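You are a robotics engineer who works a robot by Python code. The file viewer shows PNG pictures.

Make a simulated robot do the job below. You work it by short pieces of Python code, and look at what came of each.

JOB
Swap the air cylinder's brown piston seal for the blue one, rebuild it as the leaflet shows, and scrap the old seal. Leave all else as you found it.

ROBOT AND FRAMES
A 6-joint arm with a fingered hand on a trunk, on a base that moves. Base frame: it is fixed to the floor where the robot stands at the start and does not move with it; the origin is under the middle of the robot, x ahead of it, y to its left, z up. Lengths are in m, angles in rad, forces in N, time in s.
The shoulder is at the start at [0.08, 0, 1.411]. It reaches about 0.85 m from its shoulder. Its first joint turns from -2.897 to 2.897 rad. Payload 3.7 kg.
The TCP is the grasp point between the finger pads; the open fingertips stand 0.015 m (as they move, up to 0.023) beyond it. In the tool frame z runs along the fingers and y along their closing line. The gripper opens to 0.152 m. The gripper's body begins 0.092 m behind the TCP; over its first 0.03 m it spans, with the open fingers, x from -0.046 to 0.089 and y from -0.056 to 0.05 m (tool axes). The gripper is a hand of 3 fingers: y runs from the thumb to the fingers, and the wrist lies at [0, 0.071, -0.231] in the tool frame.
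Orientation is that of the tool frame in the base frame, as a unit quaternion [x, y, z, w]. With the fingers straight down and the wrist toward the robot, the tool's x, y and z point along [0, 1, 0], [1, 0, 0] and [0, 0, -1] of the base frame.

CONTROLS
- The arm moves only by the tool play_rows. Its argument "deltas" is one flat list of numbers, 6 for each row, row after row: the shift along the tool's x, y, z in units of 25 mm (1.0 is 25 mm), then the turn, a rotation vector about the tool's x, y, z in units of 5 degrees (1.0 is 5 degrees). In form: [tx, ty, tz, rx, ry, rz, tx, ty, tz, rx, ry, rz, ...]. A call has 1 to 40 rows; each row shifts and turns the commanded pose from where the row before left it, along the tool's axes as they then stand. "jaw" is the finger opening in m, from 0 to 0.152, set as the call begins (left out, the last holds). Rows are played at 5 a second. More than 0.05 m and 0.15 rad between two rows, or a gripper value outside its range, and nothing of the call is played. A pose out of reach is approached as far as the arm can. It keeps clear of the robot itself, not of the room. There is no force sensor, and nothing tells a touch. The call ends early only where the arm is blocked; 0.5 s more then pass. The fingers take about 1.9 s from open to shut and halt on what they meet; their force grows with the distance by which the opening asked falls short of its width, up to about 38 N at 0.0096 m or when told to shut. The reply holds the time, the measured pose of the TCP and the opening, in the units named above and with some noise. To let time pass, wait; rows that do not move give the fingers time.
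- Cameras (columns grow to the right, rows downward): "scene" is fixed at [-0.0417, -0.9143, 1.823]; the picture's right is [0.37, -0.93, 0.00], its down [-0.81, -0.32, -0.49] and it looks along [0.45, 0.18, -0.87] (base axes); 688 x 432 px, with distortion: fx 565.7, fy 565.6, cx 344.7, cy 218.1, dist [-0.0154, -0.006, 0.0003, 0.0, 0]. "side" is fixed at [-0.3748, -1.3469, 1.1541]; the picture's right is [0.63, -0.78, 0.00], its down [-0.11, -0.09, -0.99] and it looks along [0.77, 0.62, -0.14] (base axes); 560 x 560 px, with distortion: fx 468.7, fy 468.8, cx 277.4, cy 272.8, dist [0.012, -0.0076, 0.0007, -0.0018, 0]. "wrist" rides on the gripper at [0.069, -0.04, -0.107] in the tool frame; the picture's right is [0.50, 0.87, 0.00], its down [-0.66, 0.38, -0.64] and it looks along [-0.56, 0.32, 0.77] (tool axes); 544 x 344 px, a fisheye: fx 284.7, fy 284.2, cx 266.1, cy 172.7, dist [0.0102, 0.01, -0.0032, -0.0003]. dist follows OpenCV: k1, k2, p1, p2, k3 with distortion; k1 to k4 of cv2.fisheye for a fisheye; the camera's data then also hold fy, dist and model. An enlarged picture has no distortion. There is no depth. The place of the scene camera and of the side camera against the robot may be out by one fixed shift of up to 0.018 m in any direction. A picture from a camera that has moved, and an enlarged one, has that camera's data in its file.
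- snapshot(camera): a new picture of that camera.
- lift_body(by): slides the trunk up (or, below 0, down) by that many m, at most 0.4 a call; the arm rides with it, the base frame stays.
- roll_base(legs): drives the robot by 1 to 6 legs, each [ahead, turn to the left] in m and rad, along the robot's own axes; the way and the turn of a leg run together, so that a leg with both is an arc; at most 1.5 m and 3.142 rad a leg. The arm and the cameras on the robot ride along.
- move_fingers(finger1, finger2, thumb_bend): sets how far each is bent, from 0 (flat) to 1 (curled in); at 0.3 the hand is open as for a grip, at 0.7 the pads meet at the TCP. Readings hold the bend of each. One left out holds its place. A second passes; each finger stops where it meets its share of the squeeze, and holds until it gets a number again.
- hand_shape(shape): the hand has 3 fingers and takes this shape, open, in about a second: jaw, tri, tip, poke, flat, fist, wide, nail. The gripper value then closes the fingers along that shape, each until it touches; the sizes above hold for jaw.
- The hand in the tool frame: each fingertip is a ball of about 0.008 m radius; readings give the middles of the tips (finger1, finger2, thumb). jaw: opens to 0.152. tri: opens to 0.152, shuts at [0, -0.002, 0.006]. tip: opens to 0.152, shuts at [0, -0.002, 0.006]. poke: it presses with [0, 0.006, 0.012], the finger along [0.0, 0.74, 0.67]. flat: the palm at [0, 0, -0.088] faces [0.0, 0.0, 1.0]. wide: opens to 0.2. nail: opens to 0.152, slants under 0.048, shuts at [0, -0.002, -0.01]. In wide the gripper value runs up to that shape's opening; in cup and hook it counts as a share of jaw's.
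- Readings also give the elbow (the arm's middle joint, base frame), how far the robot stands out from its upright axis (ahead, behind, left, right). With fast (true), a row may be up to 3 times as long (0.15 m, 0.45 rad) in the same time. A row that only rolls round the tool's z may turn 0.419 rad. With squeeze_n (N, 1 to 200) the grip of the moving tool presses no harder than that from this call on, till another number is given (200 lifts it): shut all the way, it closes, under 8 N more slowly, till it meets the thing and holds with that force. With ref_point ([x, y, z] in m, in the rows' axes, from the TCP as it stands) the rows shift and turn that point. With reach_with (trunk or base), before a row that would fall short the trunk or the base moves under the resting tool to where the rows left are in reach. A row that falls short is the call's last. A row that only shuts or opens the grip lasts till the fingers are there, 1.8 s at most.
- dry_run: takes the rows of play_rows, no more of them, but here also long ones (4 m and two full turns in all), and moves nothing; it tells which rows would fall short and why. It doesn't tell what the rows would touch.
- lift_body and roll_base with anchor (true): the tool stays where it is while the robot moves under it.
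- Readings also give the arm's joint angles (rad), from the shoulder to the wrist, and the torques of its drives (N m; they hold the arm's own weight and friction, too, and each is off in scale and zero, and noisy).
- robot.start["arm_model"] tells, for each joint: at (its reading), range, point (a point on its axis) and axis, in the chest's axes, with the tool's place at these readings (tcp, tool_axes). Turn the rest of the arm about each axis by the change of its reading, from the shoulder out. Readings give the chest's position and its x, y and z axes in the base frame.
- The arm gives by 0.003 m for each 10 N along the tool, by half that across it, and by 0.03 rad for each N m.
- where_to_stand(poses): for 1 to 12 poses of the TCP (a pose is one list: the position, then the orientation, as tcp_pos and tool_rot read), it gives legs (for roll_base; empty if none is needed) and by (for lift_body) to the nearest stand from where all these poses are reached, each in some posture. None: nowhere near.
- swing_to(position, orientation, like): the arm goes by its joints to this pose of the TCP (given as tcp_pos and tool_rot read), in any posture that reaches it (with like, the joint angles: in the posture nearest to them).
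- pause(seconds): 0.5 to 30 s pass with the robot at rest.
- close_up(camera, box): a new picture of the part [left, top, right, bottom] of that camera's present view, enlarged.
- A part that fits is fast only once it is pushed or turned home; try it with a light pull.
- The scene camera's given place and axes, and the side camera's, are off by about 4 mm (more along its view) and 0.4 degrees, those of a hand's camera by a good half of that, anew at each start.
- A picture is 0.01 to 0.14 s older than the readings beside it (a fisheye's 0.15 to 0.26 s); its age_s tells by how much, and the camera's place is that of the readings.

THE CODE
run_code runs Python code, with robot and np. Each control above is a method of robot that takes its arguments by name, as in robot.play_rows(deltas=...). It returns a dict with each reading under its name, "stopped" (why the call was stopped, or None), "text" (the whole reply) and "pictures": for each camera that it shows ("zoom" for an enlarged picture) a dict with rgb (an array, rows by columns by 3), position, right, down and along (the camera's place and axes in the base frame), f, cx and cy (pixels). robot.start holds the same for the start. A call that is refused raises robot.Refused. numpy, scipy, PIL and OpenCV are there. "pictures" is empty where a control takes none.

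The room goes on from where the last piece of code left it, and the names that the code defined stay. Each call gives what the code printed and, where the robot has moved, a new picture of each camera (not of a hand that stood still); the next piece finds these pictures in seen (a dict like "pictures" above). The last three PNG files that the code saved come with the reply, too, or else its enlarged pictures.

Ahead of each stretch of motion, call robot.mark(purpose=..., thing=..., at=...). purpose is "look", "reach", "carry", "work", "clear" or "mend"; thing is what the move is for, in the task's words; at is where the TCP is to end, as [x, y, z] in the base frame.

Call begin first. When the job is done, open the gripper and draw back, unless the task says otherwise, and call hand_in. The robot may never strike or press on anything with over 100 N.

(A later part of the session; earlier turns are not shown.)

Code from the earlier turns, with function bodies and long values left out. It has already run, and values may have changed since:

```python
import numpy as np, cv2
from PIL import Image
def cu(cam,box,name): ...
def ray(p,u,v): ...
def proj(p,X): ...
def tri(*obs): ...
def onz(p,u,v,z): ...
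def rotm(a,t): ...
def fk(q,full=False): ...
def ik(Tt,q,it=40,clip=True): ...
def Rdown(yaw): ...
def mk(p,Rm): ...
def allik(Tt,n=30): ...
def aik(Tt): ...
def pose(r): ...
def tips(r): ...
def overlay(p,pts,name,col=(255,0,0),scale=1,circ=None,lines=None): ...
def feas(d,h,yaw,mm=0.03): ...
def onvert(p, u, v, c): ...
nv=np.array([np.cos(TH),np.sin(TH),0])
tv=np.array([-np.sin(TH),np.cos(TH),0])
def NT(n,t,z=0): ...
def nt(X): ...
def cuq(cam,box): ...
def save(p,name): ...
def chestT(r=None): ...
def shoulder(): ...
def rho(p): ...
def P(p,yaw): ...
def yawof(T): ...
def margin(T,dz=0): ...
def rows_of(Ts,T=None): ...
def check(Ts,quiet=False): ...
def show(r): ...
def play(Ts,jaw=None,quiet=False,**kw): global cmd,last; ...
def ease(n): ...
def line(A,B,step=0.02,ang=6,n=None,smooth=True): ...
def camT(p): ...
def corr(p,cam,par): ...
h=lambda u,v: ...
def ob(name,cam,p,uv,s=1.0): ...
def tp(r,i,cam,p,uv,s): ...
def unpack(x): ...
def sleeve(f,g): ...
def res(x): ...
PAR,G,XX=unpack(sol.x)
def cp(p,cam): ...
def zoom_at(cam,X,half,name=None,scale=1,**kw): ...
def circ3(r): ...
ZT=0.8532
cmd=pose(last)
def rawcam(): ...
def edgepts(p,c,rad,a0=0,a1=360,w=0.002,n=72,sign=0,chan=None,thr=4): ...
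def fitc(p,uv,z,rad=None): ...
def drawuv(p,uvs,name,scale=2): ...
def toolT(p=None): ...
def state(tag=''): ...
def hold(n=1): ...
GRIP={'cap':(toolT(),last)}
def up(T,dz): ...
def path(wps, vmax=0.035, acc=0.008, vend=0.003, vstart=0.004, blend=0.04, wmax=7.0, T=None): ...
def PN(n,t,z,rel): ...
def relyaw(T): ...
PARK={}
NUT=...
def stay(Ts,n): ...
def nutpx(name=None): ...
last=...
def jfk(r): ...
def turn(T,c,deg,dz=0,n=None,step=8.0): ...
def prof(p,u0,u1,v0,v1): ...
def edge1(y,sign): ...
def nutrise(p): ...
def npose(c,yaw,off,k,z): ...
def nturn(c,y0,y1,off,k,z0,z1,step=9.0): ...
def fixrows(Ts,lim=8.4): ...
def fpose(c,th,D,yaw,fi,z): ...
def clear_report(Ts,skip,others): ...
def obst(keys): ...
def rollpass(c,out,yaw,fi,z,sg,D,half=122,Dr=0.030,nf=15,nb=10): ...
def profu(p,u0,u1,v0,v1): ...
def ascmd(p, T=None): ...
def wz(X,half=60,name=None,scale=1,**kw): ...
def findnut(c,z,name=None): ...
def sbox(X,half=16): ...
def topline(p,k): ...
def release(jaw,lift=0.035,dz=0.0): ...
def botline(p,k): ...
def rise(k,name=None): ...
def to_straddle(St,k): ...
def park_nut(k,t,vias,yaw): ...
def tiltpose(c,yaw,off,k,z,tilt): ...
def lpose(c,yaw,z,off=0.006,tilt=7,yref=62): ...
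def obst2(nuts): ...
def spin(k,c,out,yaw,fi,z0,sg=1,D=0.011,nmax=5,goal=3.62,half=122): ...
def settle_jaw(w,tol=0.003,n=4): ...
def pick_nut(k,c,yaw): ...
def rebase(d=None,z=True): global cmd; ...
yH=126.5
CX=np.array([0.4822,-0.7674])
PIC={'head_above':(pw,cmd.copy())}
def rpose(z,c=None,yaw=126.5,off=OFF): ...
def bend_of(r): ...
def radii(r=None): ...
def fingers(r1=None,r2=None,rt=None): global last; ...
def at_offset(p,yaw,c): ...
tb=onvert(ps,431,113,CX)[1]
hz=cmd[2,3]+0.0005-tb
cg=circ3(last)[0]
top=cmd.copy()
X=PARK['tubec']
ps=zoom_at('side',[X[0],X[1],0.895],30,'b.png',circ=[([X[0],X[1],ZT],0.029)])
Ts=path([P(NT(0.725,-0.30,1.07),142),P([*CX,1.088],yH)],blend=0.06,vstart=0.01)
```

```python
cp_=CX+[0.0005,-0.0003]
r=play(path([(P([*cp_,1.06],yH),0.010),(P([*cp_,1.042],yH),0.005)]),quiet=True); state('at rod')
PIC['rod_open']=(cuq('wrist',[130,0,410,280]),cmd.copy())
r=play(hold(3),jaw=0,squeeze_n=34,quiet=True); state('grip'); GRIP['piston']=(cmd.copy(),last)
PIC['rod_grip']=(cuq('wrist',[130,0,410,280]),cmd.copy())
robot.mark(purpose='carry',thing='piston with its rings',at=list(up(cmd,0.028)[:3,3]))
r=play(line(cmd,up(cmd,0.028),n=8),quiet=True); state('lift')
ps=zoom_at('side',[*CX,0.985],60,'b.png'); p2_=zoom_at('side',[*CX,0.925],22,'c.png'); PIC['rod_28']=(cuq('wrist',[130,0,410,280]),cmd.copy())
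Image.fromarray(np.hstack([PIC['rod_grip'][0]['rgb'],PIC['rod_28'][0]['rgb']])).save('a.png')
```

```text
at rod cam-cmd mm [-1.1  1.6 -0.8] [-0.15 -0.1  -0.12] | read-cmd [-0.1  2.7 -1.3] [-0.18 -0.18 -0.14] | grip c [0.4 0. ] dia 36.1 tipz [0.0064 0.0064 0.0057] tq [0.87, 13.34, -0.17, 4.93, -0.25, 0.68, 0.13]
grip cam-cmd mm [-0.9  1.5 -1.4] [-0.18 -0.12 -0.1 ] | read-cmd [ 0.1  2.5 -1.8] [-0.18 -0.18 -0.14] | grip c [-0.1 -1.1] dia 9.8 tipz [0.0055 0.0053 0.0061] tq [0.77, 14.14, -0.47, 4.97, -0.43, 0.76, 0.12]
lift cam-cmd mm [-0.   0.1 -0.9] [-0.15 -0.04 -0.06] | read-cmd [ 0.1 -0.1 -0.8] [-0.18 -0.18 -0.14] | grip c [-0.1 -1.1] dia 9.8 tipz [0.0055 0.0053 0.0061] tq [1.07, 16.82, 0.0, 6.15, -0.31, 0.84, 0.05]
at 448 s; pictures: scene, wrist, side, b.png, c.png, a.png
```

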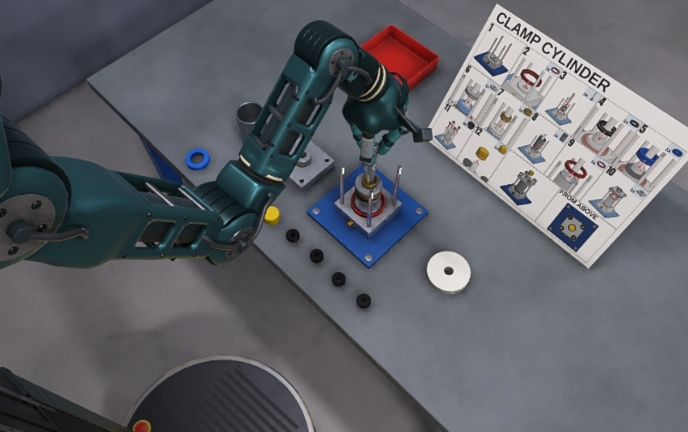

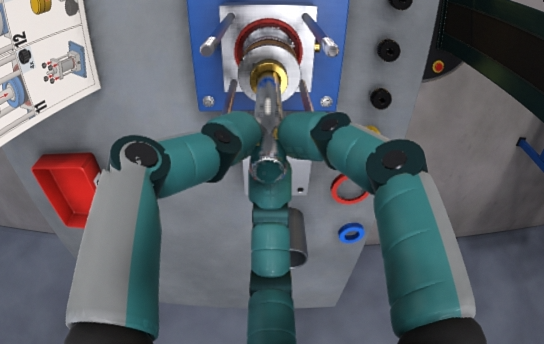

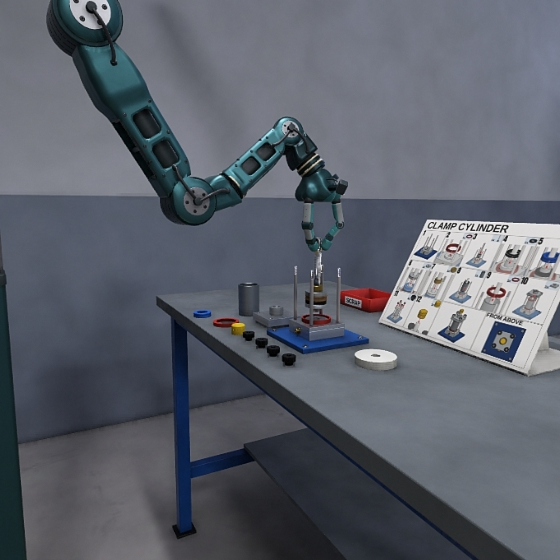

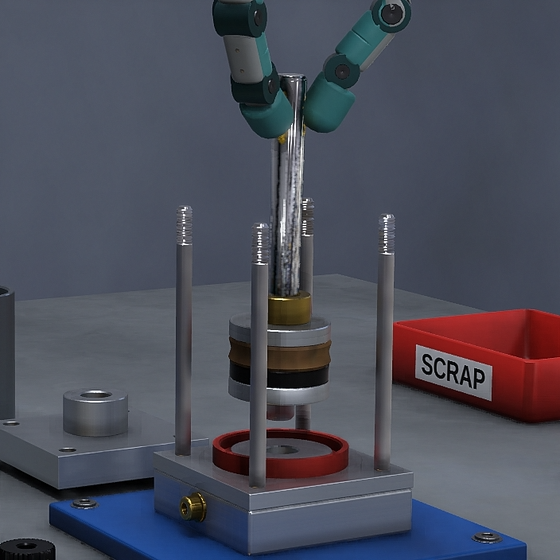

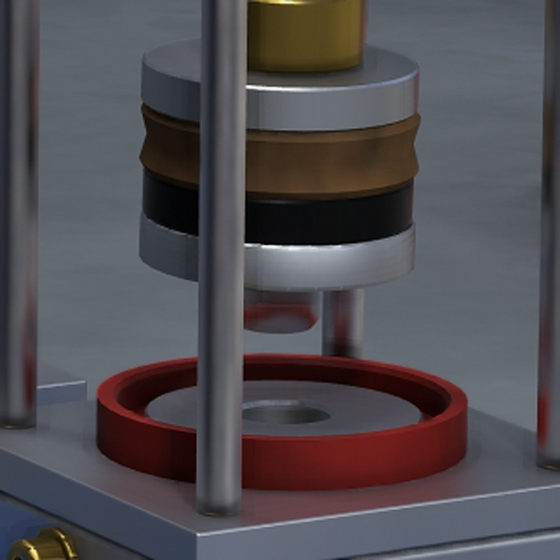

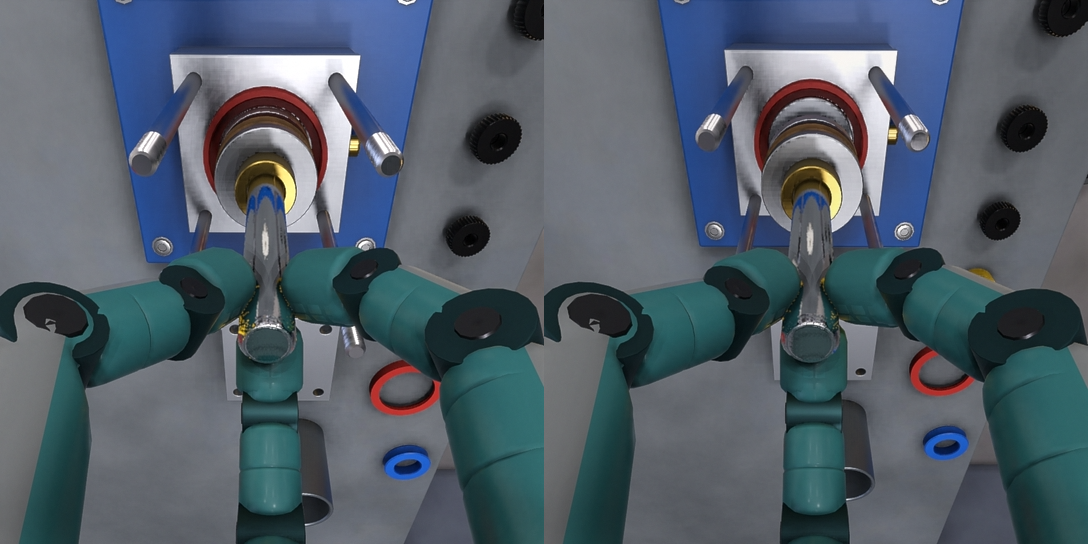

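```python
print('stub',onvert(p2_,243,324,CX),onvert(p2_,319,322,CX),'flange',onvert(p2_,139,256,CX),onvert(p2_,414,256,CX))
DC=np.array([0.4171,-0.9507]); yD=100
a=cmd.copy(); a[:3,3]-=0.08*tv
Ts=path([(a,0.010),P([*DC,1.055],yD),(P([*DC,1.029],yD),0.006)],blend=[0.012,0.02],vmax=0.016,acc=0.003); check(Ts)
robot.mark(purpose='carry',thing='piston, into the white stand',at=[*DC,1.011])
r=play(stay(Ts,3),quiet=True); state('over disc')
ps=zoom_at('side',[*DC,0.885],24,'b.png',circ=[([*DC,0.8686],0.009),([*DC,0.8686],0.04)])
pw=wz([*DC,0.88],45,'a.png',2,circ=[([*DC,0.8686],0.04),([*DC,0.9235],0.0245)])
pc=zoom_at('scene',[*DC,0.89],28,'c.png',circ=[([*DC,0.8686],0.04),([*DC,0.9235],0.0245)])
```

```text
stub (-0.0072, 0.9174) (0.0063, 0.9181) flange (-0.0258, 0.9295) (0.0229, 0.9305)
rows 22 min margin 0.165 at 8 [ 0.2183  0.4374  0.      1.822  -0.252  -1.5997 -2.8369] jump 0.04
over disc cam-cmd mm [-1.   0.6 -0.7] [-0.06 -0.17  0.25] | read-cmd [ 0.5  0.4 -0.4] [ 0.02 -0.23  0.21] | grip c [-0.1 -1.1] dia 9.8 tipz [0.0055 0.0053 0.0061] tq [0.91, 19.08, -0.1, 5.99, -0.46, 0.9, 0.12]
at 453 s; pictures: scene, wrist, side, b.png, a.png, c.png
```

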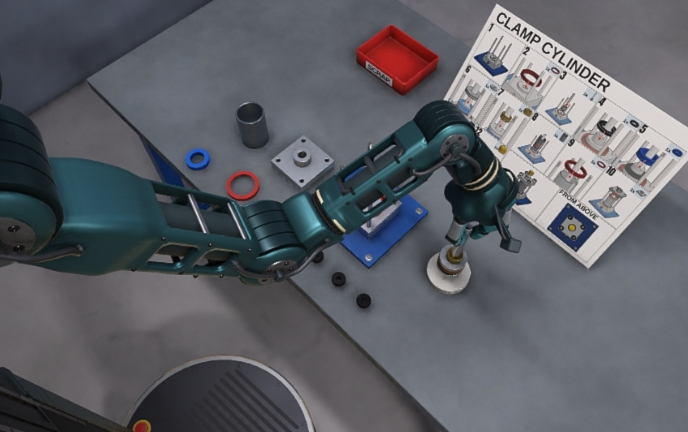

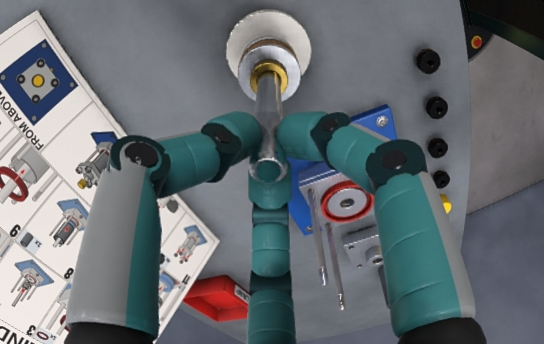

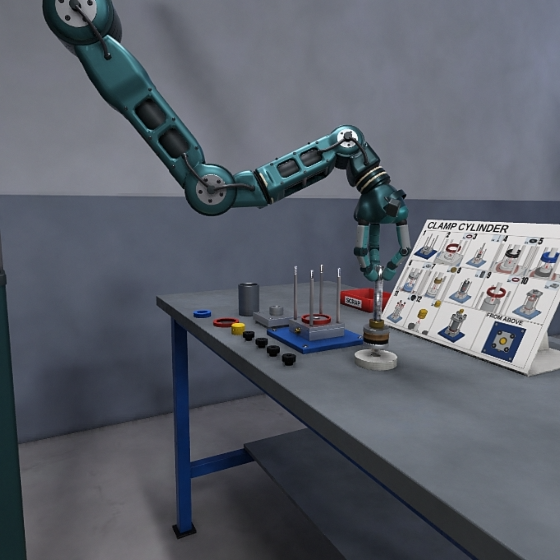

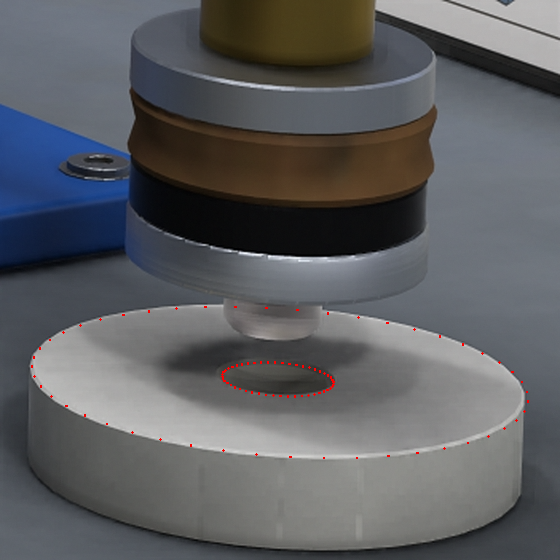

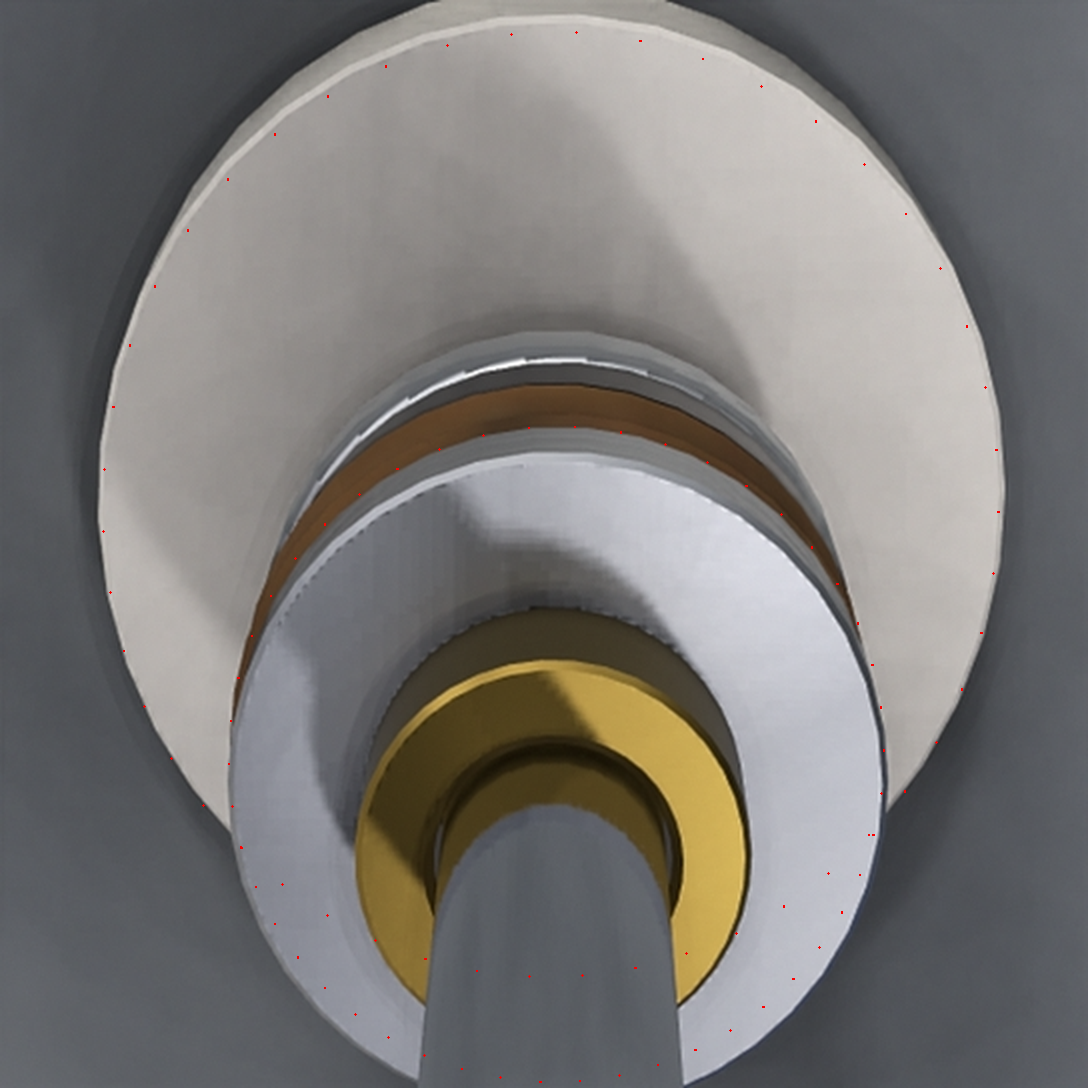

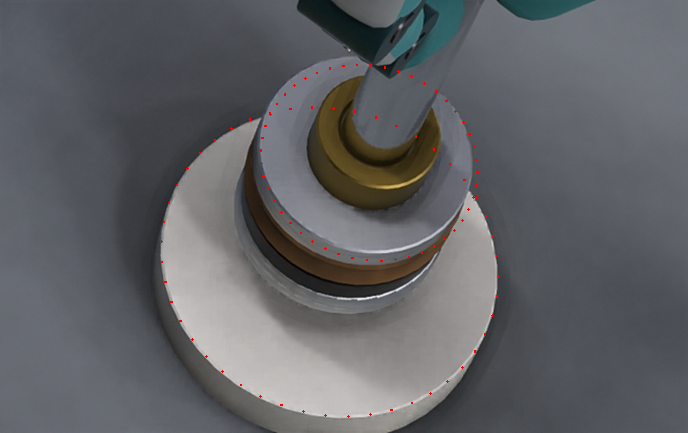

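```python
d2=DC+[-0.0008,-0.0018]
r=play([P([*d2,1.027],yD)]+path([(P([*d2,1.0105],yD),0.003)],T=P([*d2,1.027],yD)),quiet=True); state('in disc')
ps=zoom_at('side',[*DC,0.885],24,'b.png',circ=[([*DC,0.8686],0.04)])
```

```text
in disc cam-cmd mm [-0.9  0.5  0.1] [-0.03 -0.06  0.12] | read-cmd [ 0.6 -0.2 -0.4] [ 0.02 -0.23  0.21] | grip c [-0.1 -1.1] dia 9.8 tipz [0.0055 0.0053 0.0061] tq [0.85, 18.37, -0.23, 6.02, -0.48, 0.8, 0.17]
at 455 s; pictures: scene, wrist, side, b.png
```

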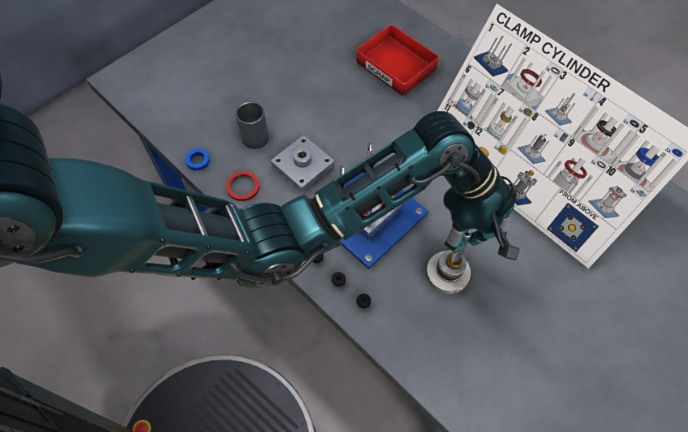

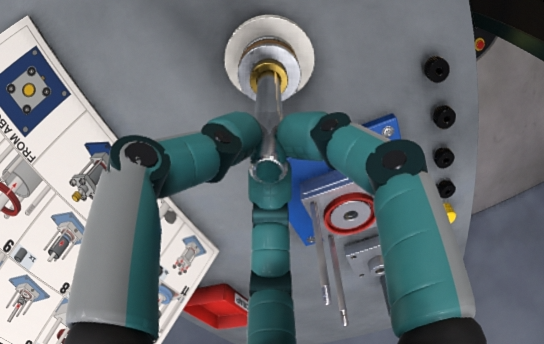

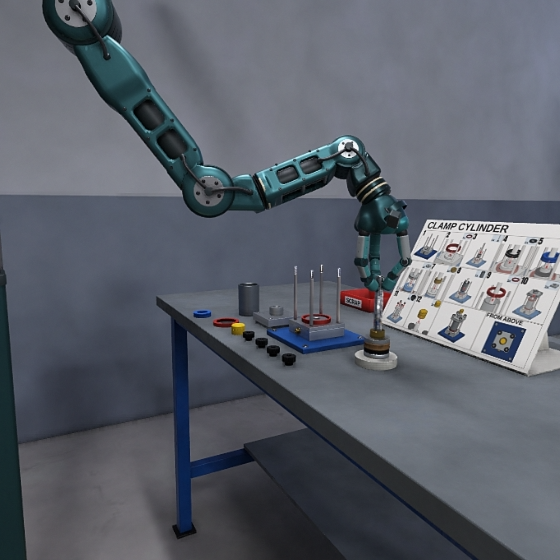

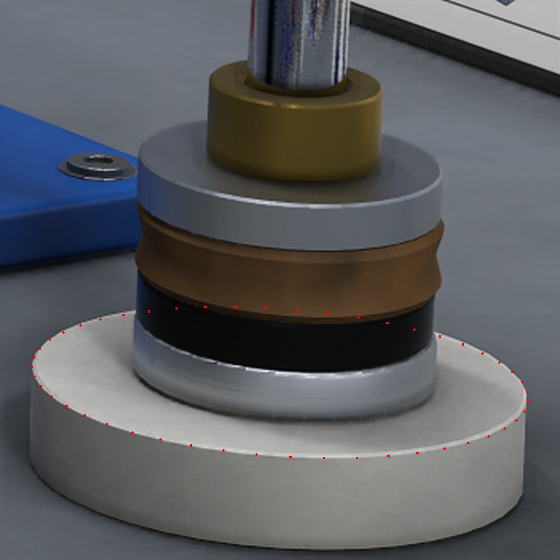

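```python
release(0.05,lift=0.04,dz=-0.002)
ps=zoom_at('side',[*DC,0.945],50,'b.png')
def Rtilt(psi,th):
    y=np.array([np.cos(np.radians(psi)),np.sin(np.radians(psi)),0]); u=np.array([0,0,1.]); t=np.radians(th)
    yy=np.cos(t)*y+np.sin(t)*u; zz=-np.cos(t)*u+np.sin(t)*y
    return np.stack([np.cross(yy,zz),yy,zz],1)
def pinch(C,psi,th,c): Rm=Rtilt(psi,th); return mk(np.array(C,float)-Rm@np.array([0,c,0.006]),Rm)
for dz in (0.02,0,-0.06):
  for th in (27,35):
    print('trunk',dz,'tilt',th)
    for nm,Cc in (('stand .89',[*DC,0.893]),('stand 1.04',[*DC,1.042]),('park',NT(0.59,-0.72,0.862)),('park hi',NT(0.59,-0.72,0.93)),('blue',NT(0.591,-0.176,0.862)),('blue hi',NT(0.591,-0.176,0.93))):
        print('  %-11s'%nm,''.join(('#' if m>0.12 else '+' if m>0.03 else '.') for m in [margin(pinch(Cc,p-23.5,th,0.017),dz)[0] for p in range(-180,180,5)]))
print(' '*14+''.join('%-6d'%p for p in range(-180,180,30)))
pe=cp(cuq('scene',[250,220,450,432]),'scene'); overlay(pe,None,'a.png',lines=[[NT(0.55,-0.55,ZT),NT(0.55,-0.87,ZT)]])
```

```text
trunk 0.02 tilt 27
  stand .89   .................#############################..........................
  stand 1.04  ################+++..........................++##################+....+#
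  park        ##############################################################+....+####
  park hi     ##################++++..............++++######################+.....+###
  blue        ......................################################################..
  blue hi     #######+....+#########################++++++++++++++++##################
trunk 0.02 tilt 35
  stand .89   ..................############################..........................
  stand 1.04  .......###########+++......................+++###########...............
  park        ##############################################################+.....+###
  park hi     ##############################################################+.....+###
  blue        ..........................########################################......
  blue hi     ##................######################################################
trunk 0 tilt 27
  stand .89   ...............##################################.......................
  stand 1.04  ###############++..............................++################+....+#
  park        ##############################################################+....++###
  park hi     ###############++++.....................+++###################+.....+###
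  blue        ##................######################################################
  blue hi     #######+....+######################++++..............++++###############
trunk 0 tilt 35
  stand .89   ................################################........................
  stand 1.04  ......##########++...........................+++##########..............
  park        ##############################################################+.....+###
  park hi     ###################++++++++++++++++++++#######################+.....+###
  blue        ........................############################################....
  blue hi     #####..........##########################++++++++++#####################
trunk -0.06 tilt 27
  stand .89   ........################++++.......+++++################................
  stand 1.04  ##########++.......................................+++##########++....+#
  park        ################++++..................++++####################+.....+###
  park hi     #######+++......................................++++##########+.....+###
  blue        #######+....+#######################+++++..........+++++################
  blue hi     #######+....+###############+++..............................+++########
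trunk -0.06 tilt 35
  stand .89   ...........###################++++##################....................
  stand 1.04  ..#########++......................................++#########..........
  park        ######################++++++++++++++##########################+.....+###
  park hi     ######+++++....................................+++++#########++.....+###
  blue        ####............########################################################
  blue hi     ######++....++###############++++..........................++++#########
              -180  -150  -120  -90   -60   -30   0     30    60    90    120   150
at 458 s; pictures: scene, wrist, side, b.png, a.png
```

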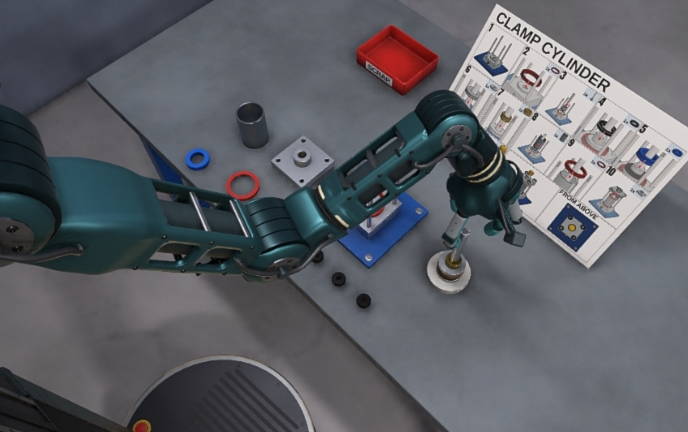

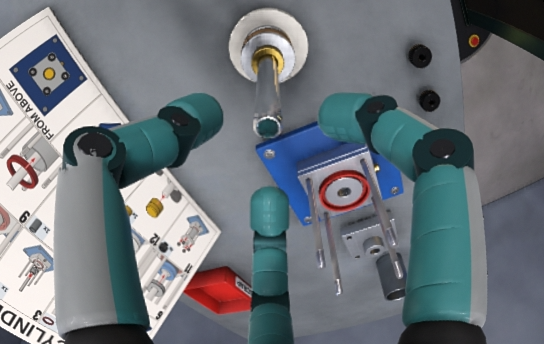

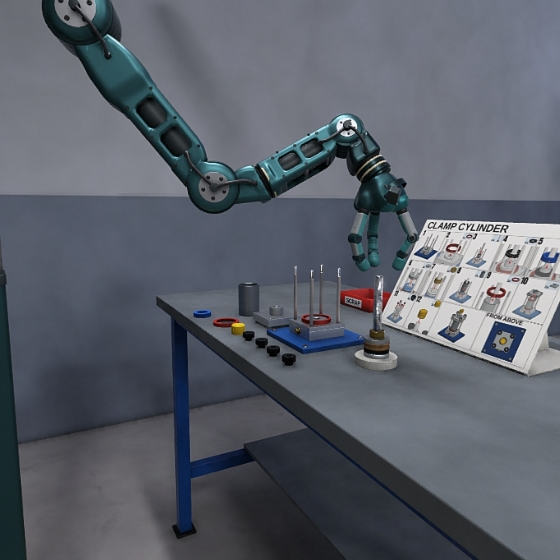

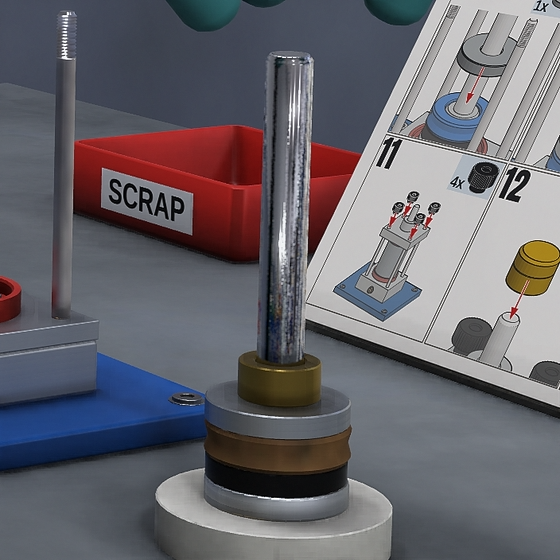

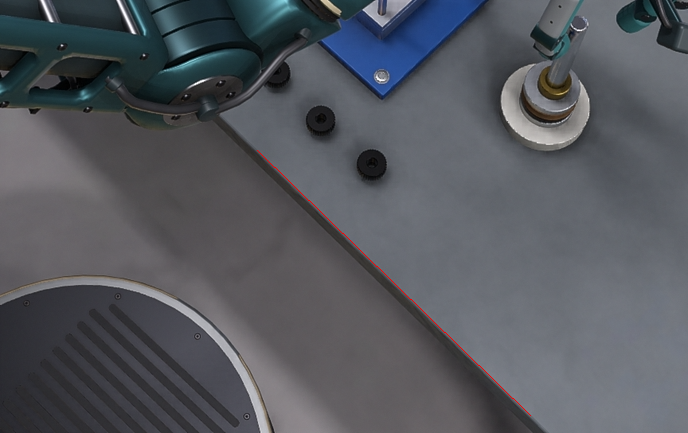

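```python
sA=zoom_at('side',[*DC,0.895],24); cA=zoom_at('scene',[*DC,0.93],34,'c.png',circ=[([*DC,0.8686],0.04),([*DC,0.9046],0.0243),([*DC,1.0235],0.007)])
overlay(sA,None,'b.png',circ=[([*DC,0.8686],0.0245),([*DC,0.9046],0.0243),([*DC,0.918],0.0143),([*DC,0.8965],0.025),([*DC,0.8853],0.025)])
TL=27
def PP(z,head,c,xy=None,tl=None): return pinch([*(DC if xy is None else xy),z],head-23.5,tl or TL,c)
Ts=path([PP(1.052,80,0.0117)],vmax=0.02,wmax=6); check(Ts)
T2=path([PP(0.98,62,0.0117),PP(0.9135,45,0.0117)],T=Ts[-1],vmax=0.012,wmax=4); check(T2)
robot.mark(purpose='reach',thing='brass bush',at=list(T2[-1][:3,3]))
r=play(Ts,jaw=0.046,squeeze_n=12,quiet=True)
fingers(rt=0.062); state('above bush')
pw=wz([*DC,0.97],85,'a.png',2,circ=[([*DC,0.8686],0.04),([*DC,0.9046],0.0243),([*DC,0.918],0.0143),([*DC,1.0235],0.007)])
```

```text
rows 11 min margin 0.202 at 10 [ 0.5842  0.7953  0.      1.0911 -0.22   -1.8049 -1.9669] jump 0.07
rows 13 min margin 0.212 at 0 [ 0.5851  0.784   0.      1.0858 -0.2218 -1.7951 -1.9334] jump 0.06
t 461.9 bend [0.58, 0.58, 0.43] radii [0.0319 0.0309 0.0632] z [0.006  0.0059 0.0059] None
above bush cam-cmd mm [-0.6  1.6 -0.6] [-0.05 -0.08  0.19] | read-cmd [ 1.1  0.3 -1.8] [ 0.09 -0.26  0.1 ] | grip c [  0.9 -19.1] dia 72.1 tipz [0.006  0.0059 0.0059] tq [0.87, 18.88, -0.09, 4.51, -0.19, -0.02, 0.12]
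at 462 s; pictures: scene, wrist, side, c.png, b.png, a.png
```

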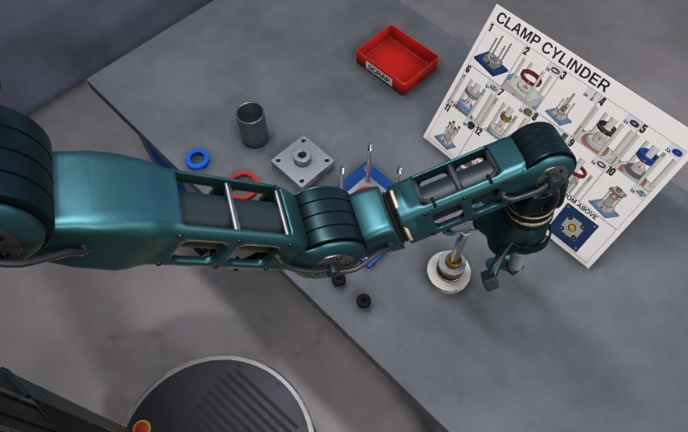

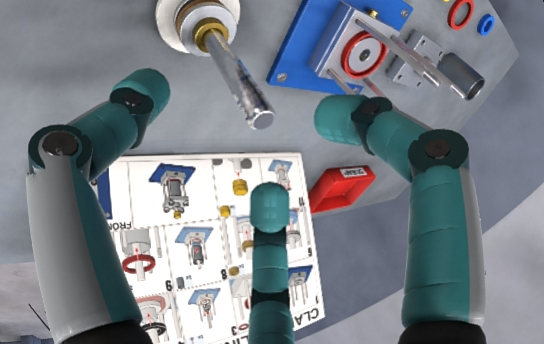

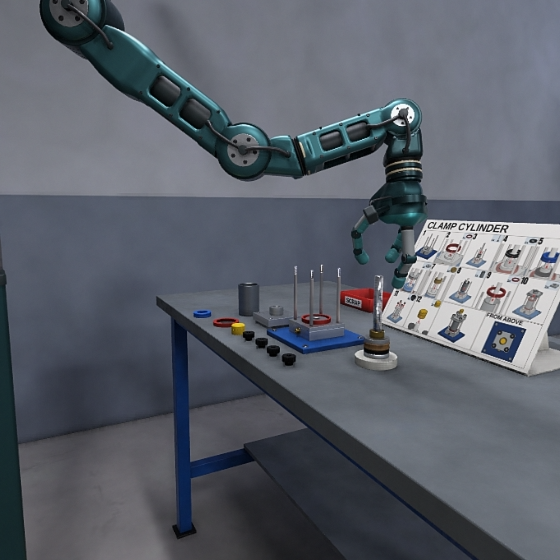

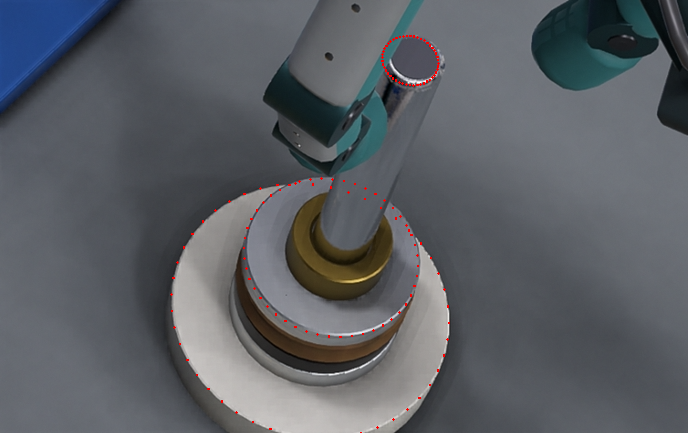

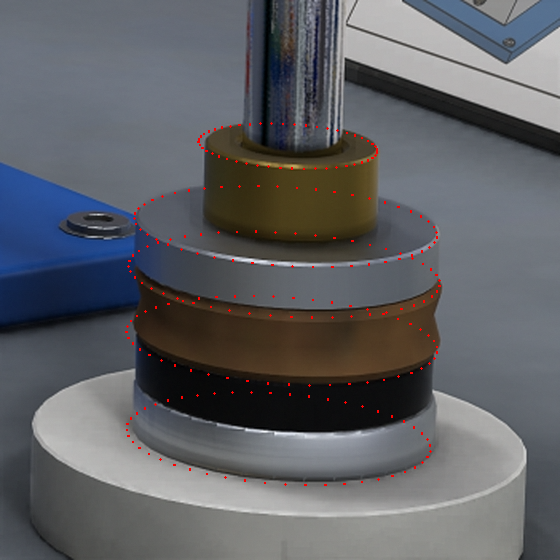

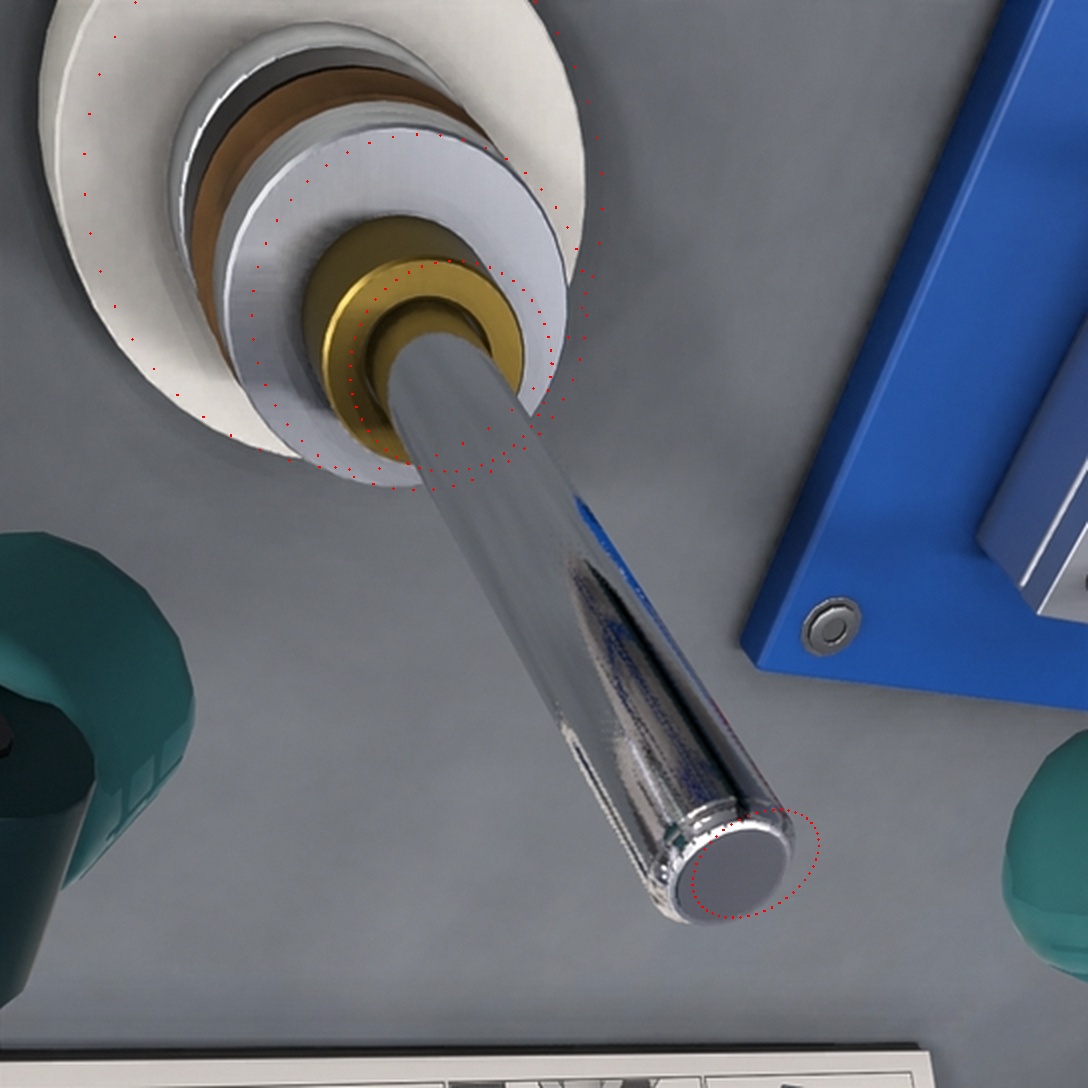

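```python
T=state('hover')
p=wz([*DC,0.93],half=110,name='w.png',circ=[([*DC,1.0235],0.008),([*DC,0.918],0.0143),([*DC,0.9046],0.0243),([*DC,0.8686],0.04)],scale=1)
s=robot.snapshot(camera='scene')['pictures']['scene']; save(s,'scene.png')
s=robot.snapshot(camera='side')['pictures']['side']; save(s,'side.png')
```

```text
hover cam-cmd mm [-0.6  1.6 -0.6] [-0.05 -0.08  0.19] | read-cmd [ 1.1  0.3 -1.8] [ 0.09 -0.26  0.1 ] | grip c [  0.9 -19.1] dia 72.1 tipz [0.006  0.0059 0.0059] tq [0.87, 18.88, -0.09, 4.51, -0.19, -0.02, 0.12]
at 462 s; pictures: w.png, scene.png, side.png
```

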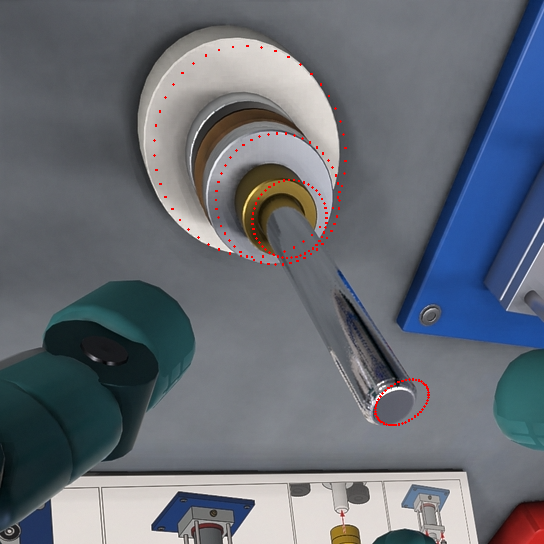

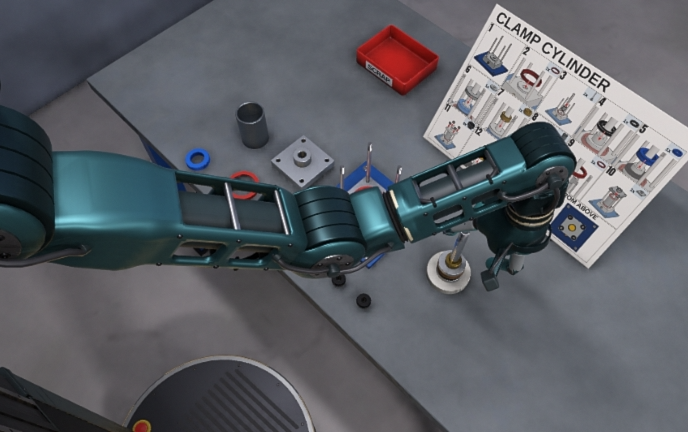

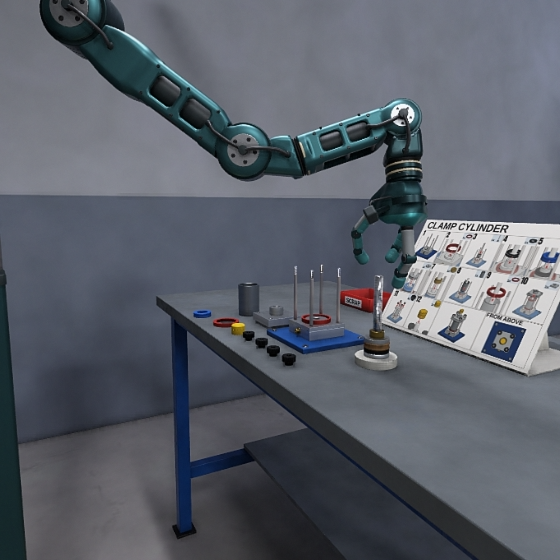

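```python
tv=NT(0,1)[:2]-NT(0,0)[:2]; nv=NT(1,0)[:2]-NT(0,0)[:2]
PA=np.array(DC)-0.0015*tv
Ts=stay(path([PP(0.98,62,0.0117,PA),PP(0.9135,45,0.0117,PA)],vmax=0.012,wmax=4),2)
if check(Ts)>0.02:
    robot.mark(purpose='reach',thing='brass bush on the piston rod',at=list(Ts[-1][:3,3]))
    play(Ts)
    state('at bush')
    p=wz([*DC,0.918],half=110,name='w.png',circ=[([*PA,0.918],0.0143),([*PA,0.9046],0.0243),([*PA,0.8686],0.04)],scale=1)
    zoom_at('side',[*DC,0.94],50,name='side.png')
    zoom_at('scene',[*DC,0.92],45,name='scene.png')
```

```text
Traceback (most recent call last):
  File "code96", line 1, in <module>
    tv=NT(0,1)[:2]-NT(0,0)[:2]; nv=NT(1,0)[:2]-NT(0,0)[:2]
                                   ~~^^^^^
  File "code12", line 3, in NT
    def NT(n,t,z=0): return n*nv+t*tv+np.array([0,0,z])
                            ~~~~^~~~~
ValueError: operands could not be broadcast together with shapes (3,) (2,)
at 462 s; pictures: none, as the robot has not moved
```

```python
tv=np.array([tv[0],tv[1],0.0]); print(nv,tv,nt(CX))
PA=np.array(DC)[:2]-0.0015*tv[:2]
Ts=stay(path([PP(0.98,62,0.0117,PA),PP(0.9135,45,0.0117,PA)],vmax=0.012,wmax=4),2)
if check(Ts)>0.02:
    robot.mark(purpose='reach',thing='brass bush on the piston rod',at=list(Ts[-1][:3,3]))
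    play(Ts)
    state('at bush')
    p=wz([*DC,0.918],half=110,name='w.png',circ=[([*PA,0.918],0.0143),([*PA,0.9046],0.0243),([*PA,0.8686],0.04)],scale=1)
    zoom_at('side',[*DC,0.94],50,name='side.png')
    zoom_at('scene',[*DC,0.92],45,name='scene.png')
```

```text
Traceback (most recent call last):
  File "code97", line 1, in <module>
    tv=np.array([tv[0],tv[1],0.0]); print(nv,tv,nt(CX))
                                                ~~^^^^
  File "code12", line 4, in nt
    def nt(X): return np.array([X[:3]@nv,X[:3]@tv,X[2]])
                                ~~~~~^~~
ValueError: matmul: Input operand 1 has a mismatch in its core dimension 0, with gufunc signature (n?,k),(k,m?)->(n?,m?) (size 3 is different from 2)
at 462 s; pictures: none, as the robot has not moved
```

```python
print(nv,tv,nt(np.r_[CX[:2],0]))
PA=np.array(DC)[:2]-0.0015*tv[:2]
Ts=stay(path([PP(0.98,62,0.0117,PA),PP(0.9135,45,0.0117,PA)],vmax=0.012,wmax=4),2)
if check(Ts)>0.02:
    robot.mark(purpose='reach',thing='brass bush on the piston rod',at=list(Ts[-1][:3,3]))
    play(Ts)
    state('at bush')
    p=wz([*DC,0.918],half=110,name='w.png',circ=[([*PA,0.918],0.0143),([*PA,0.9046],0.0243),([*PA,0.8686],0.04)],scale=1)
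    zoom_at('side',[*DC,0.94],50,name='side.png')
    zoom_at('scene',[*DC,0.92],45,name='scene.png')
```

```text
[ 0.9171 -0.3987  0.    ] [0.3987 0.9171 0.    ] [ 0.7482 -0.5115  0.    ]
rows 15 min margin 0.212 at 0 [ 0.585   0.7839  0.      1.086  -0.222  -1.7952 -1.9333] jump 0.06
t 465.0 tcp [ 0.4035 -0.9541  0.9136] yaw 21.52 err mm [-0.8  2.8  0.1] deg [ 0.14 -0.19  0.06] w 0.0687 bend [0.58, 0.58, 0.42] chest z 1.4555 stop None
at bush cam-cmd mm [-0.1  3.5 -1.2] [ 0.26 -0.13  0.14] | read-cmd [-0.8  2.8  0.1] [ 0.14 -0.19  0.06] | grip c [  0.9 -19.6] dia 72.8 tipz [0.006  0.0059 0.0056] tq [1.13, 16.85, 0.06, 4.92, -0.16, -0.21, 0.07]
at 465 s; pictures: scene, wrist, side, w.png, side.png, scene.png
```

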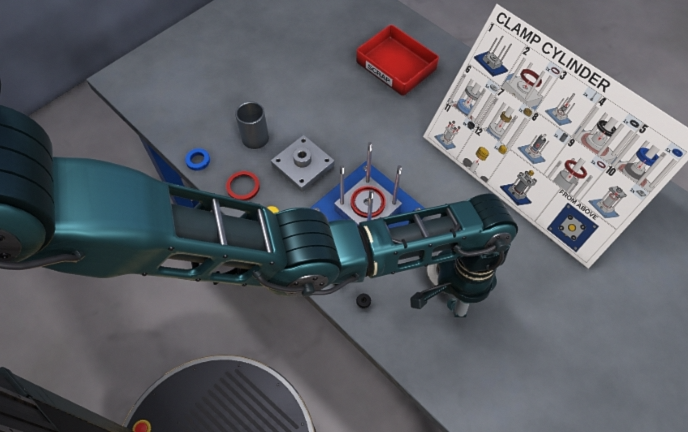

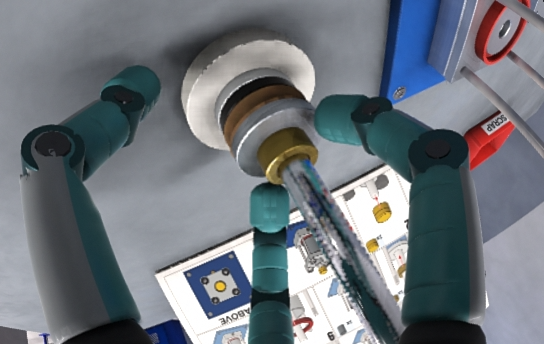

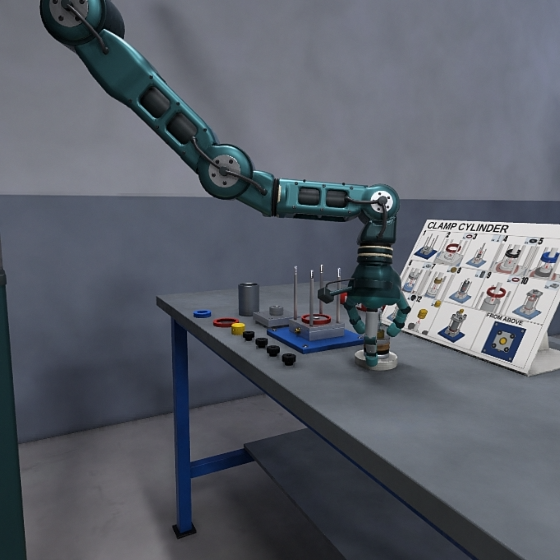

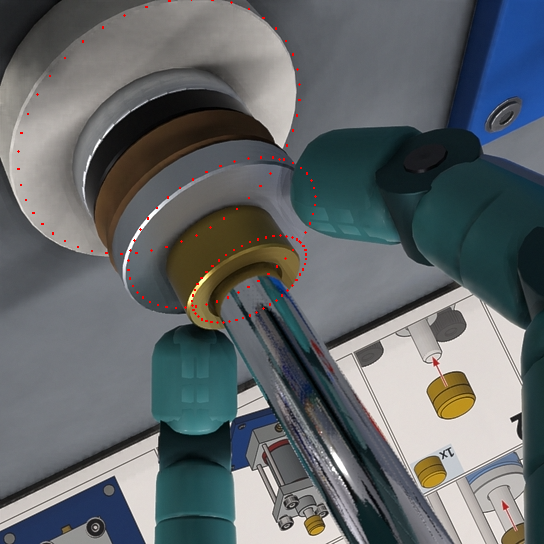

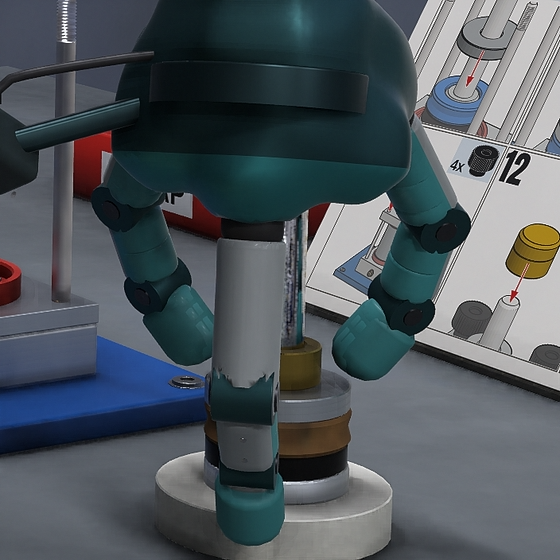

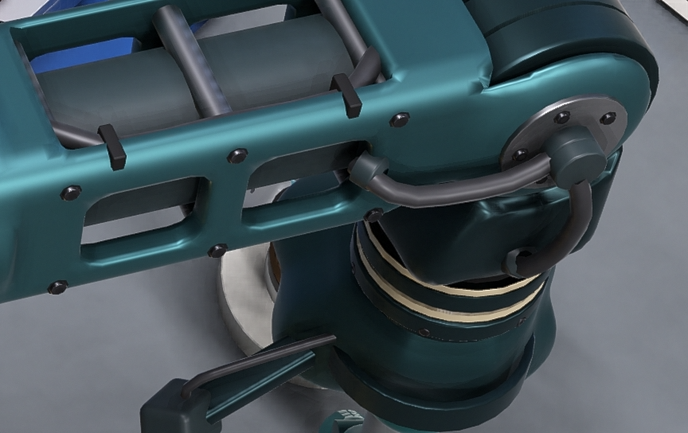

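```python
def fit_ring(p,c,rad,name=None,w=0.003,a0=0,a1=360,free=False,**kw):
    c=np.array(c,float)
    for ww in (w,0.0012):
        uv=edgepts(p,c,rad,a0,a1,w=ww,**kw); x,e=fitc(p,uv,c[2],None if free else rad); c=np.r_[x[:2],c[2]]
    return c,x[2],e,len(uv)
p=wz([*DC,0.912],half=70,name=None)
for nm,z,r,ch in (('bush',0.918,0.0143,None),('washer',0.9046,0.0243,None)):
    c,rr,e,n=fit_ring(p,[*(PA+[-0.0005,-0.001]),z],r,w=0.002); print(nm,c,(c[:2]-PA)*1000,e,n, 'tool',np.linalg.inv(cmd)@np.r_[c,1])
    globals()['c_'+nm]=c
overlay(p,None,'w.png',circ=[(c_bush,0.0143),(c_washer,0.0243),(c_bush,0.008,(0,255,0))],scale=2)
f=np.array(last['fingertips']); print((cmd@np.c_[f,np.ones(3)].T).T)
```

```text
bush [ 0.4172 -0.9542  0.918 ] [ 0.7241 -2.1447] 6.210720353006655e-05 66 tool [-0.0023  0.0136  0.0019  1.    ]
washer [ 0.4165 -0.954   0.9046] [ 0.0246 -1.9247] 0.0002646941959634115 53 tool [-0.0018  0.0071  0.0136  1.    ]
[[ 0.4099 -0.925   0.9154  1.    ]
 [ 0.4291 -0.9761  0.9151  1.    ]
 [ 0.3535 -0.9766  0.8795  1.    ]]
at 465 s; pictures: w.png
```

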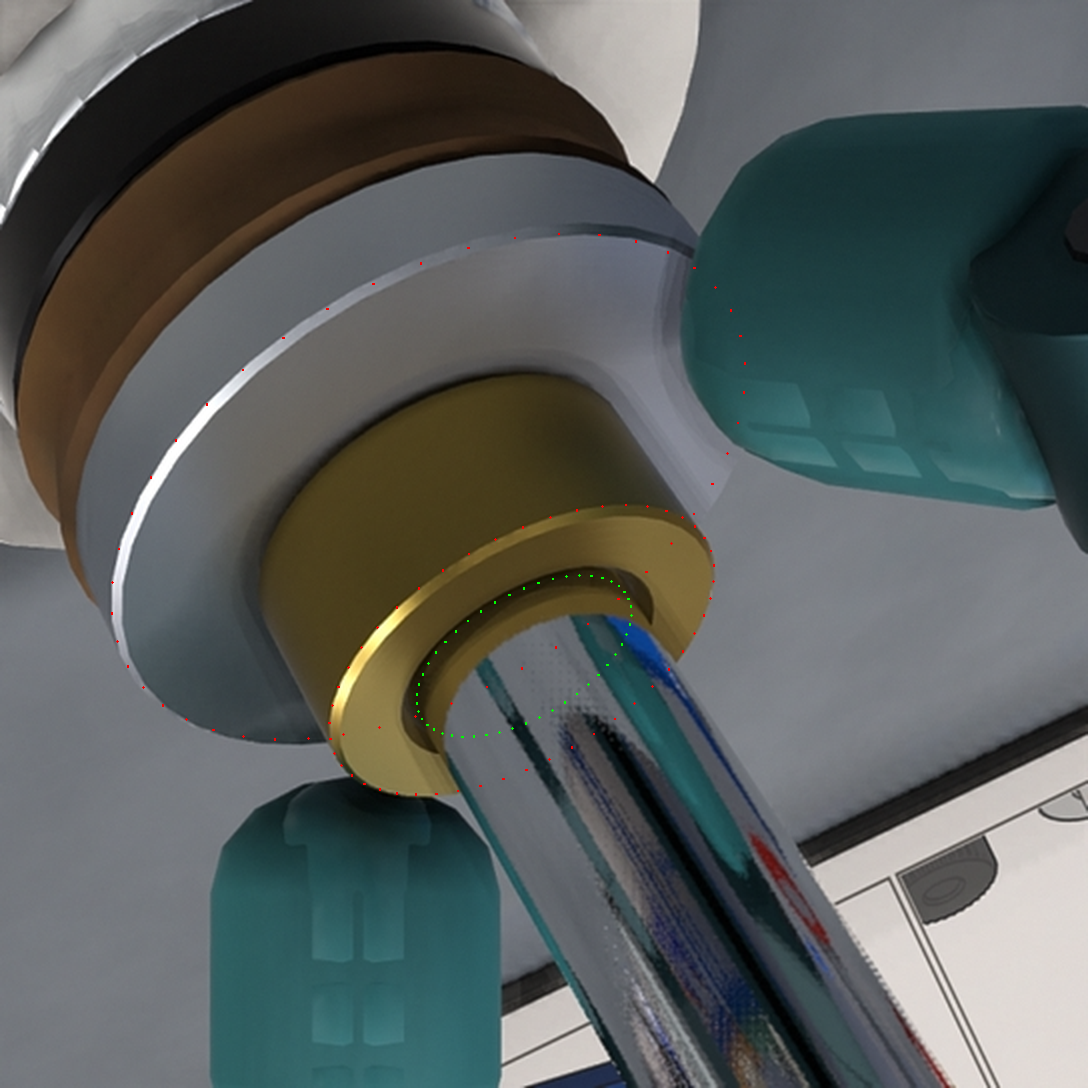

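```python
robot.mark(purpose='reach',thing='brass bush on the piston rod',at=list(cmd[:3,3]))
fingers(r1=0.012,r2=0.017)
print(last['fingertips'],last['joint torques'])
p=wz([*DC,0.912],half=70,name=None)
for nm,z,r,ch in (('bush',0.918,0.0143,None),('washer',0.9046,0.0243,None)):
    c,rr,e,n=fit_ring(p,globals()['c_'+nm],r,w=0.002); print(nm,c,(c[:2]-PA)*1000,e,n, 'tool',np.linalg.inv(cmd)@np.r_[c,1])
overlay(p,None,'w.png',circ=[(c_bush,0.0143),(c_washer,0.0243)],scale=1)
zoom_at('side',[*DC,0.92],40,name='side.png')
```

```text
t 466.1 bend [0.6, 0.6, 0.42] radii [0.0251 0.0246 0.064 ] z [0.0091 0.0092 0.0056] None
[[0.0217, 0.0127, 0.0091], [-0.0211, 0.0127, 0.0092], [0.0003, -0.064, 0.0056]] [0.32, 14.86, -0.25, 4.27, -0.11, -0.28, 0.02]
bush [ 0.4154 -0.9529  0.918 ] [-1.0939 -0.8621] 0.00015777733677159803 67 tool [-0.0004  0.0126  0.0014  1.    ]
washer [ 0.4157 -0.9523  0.9046] [-0.7657 -0.2737] 0.0005290406265342495 46 tool [0.     0.0069 0.0136 1.    ]
at 466 s; pictures: scene, wrist, side, w.png, side.png
```

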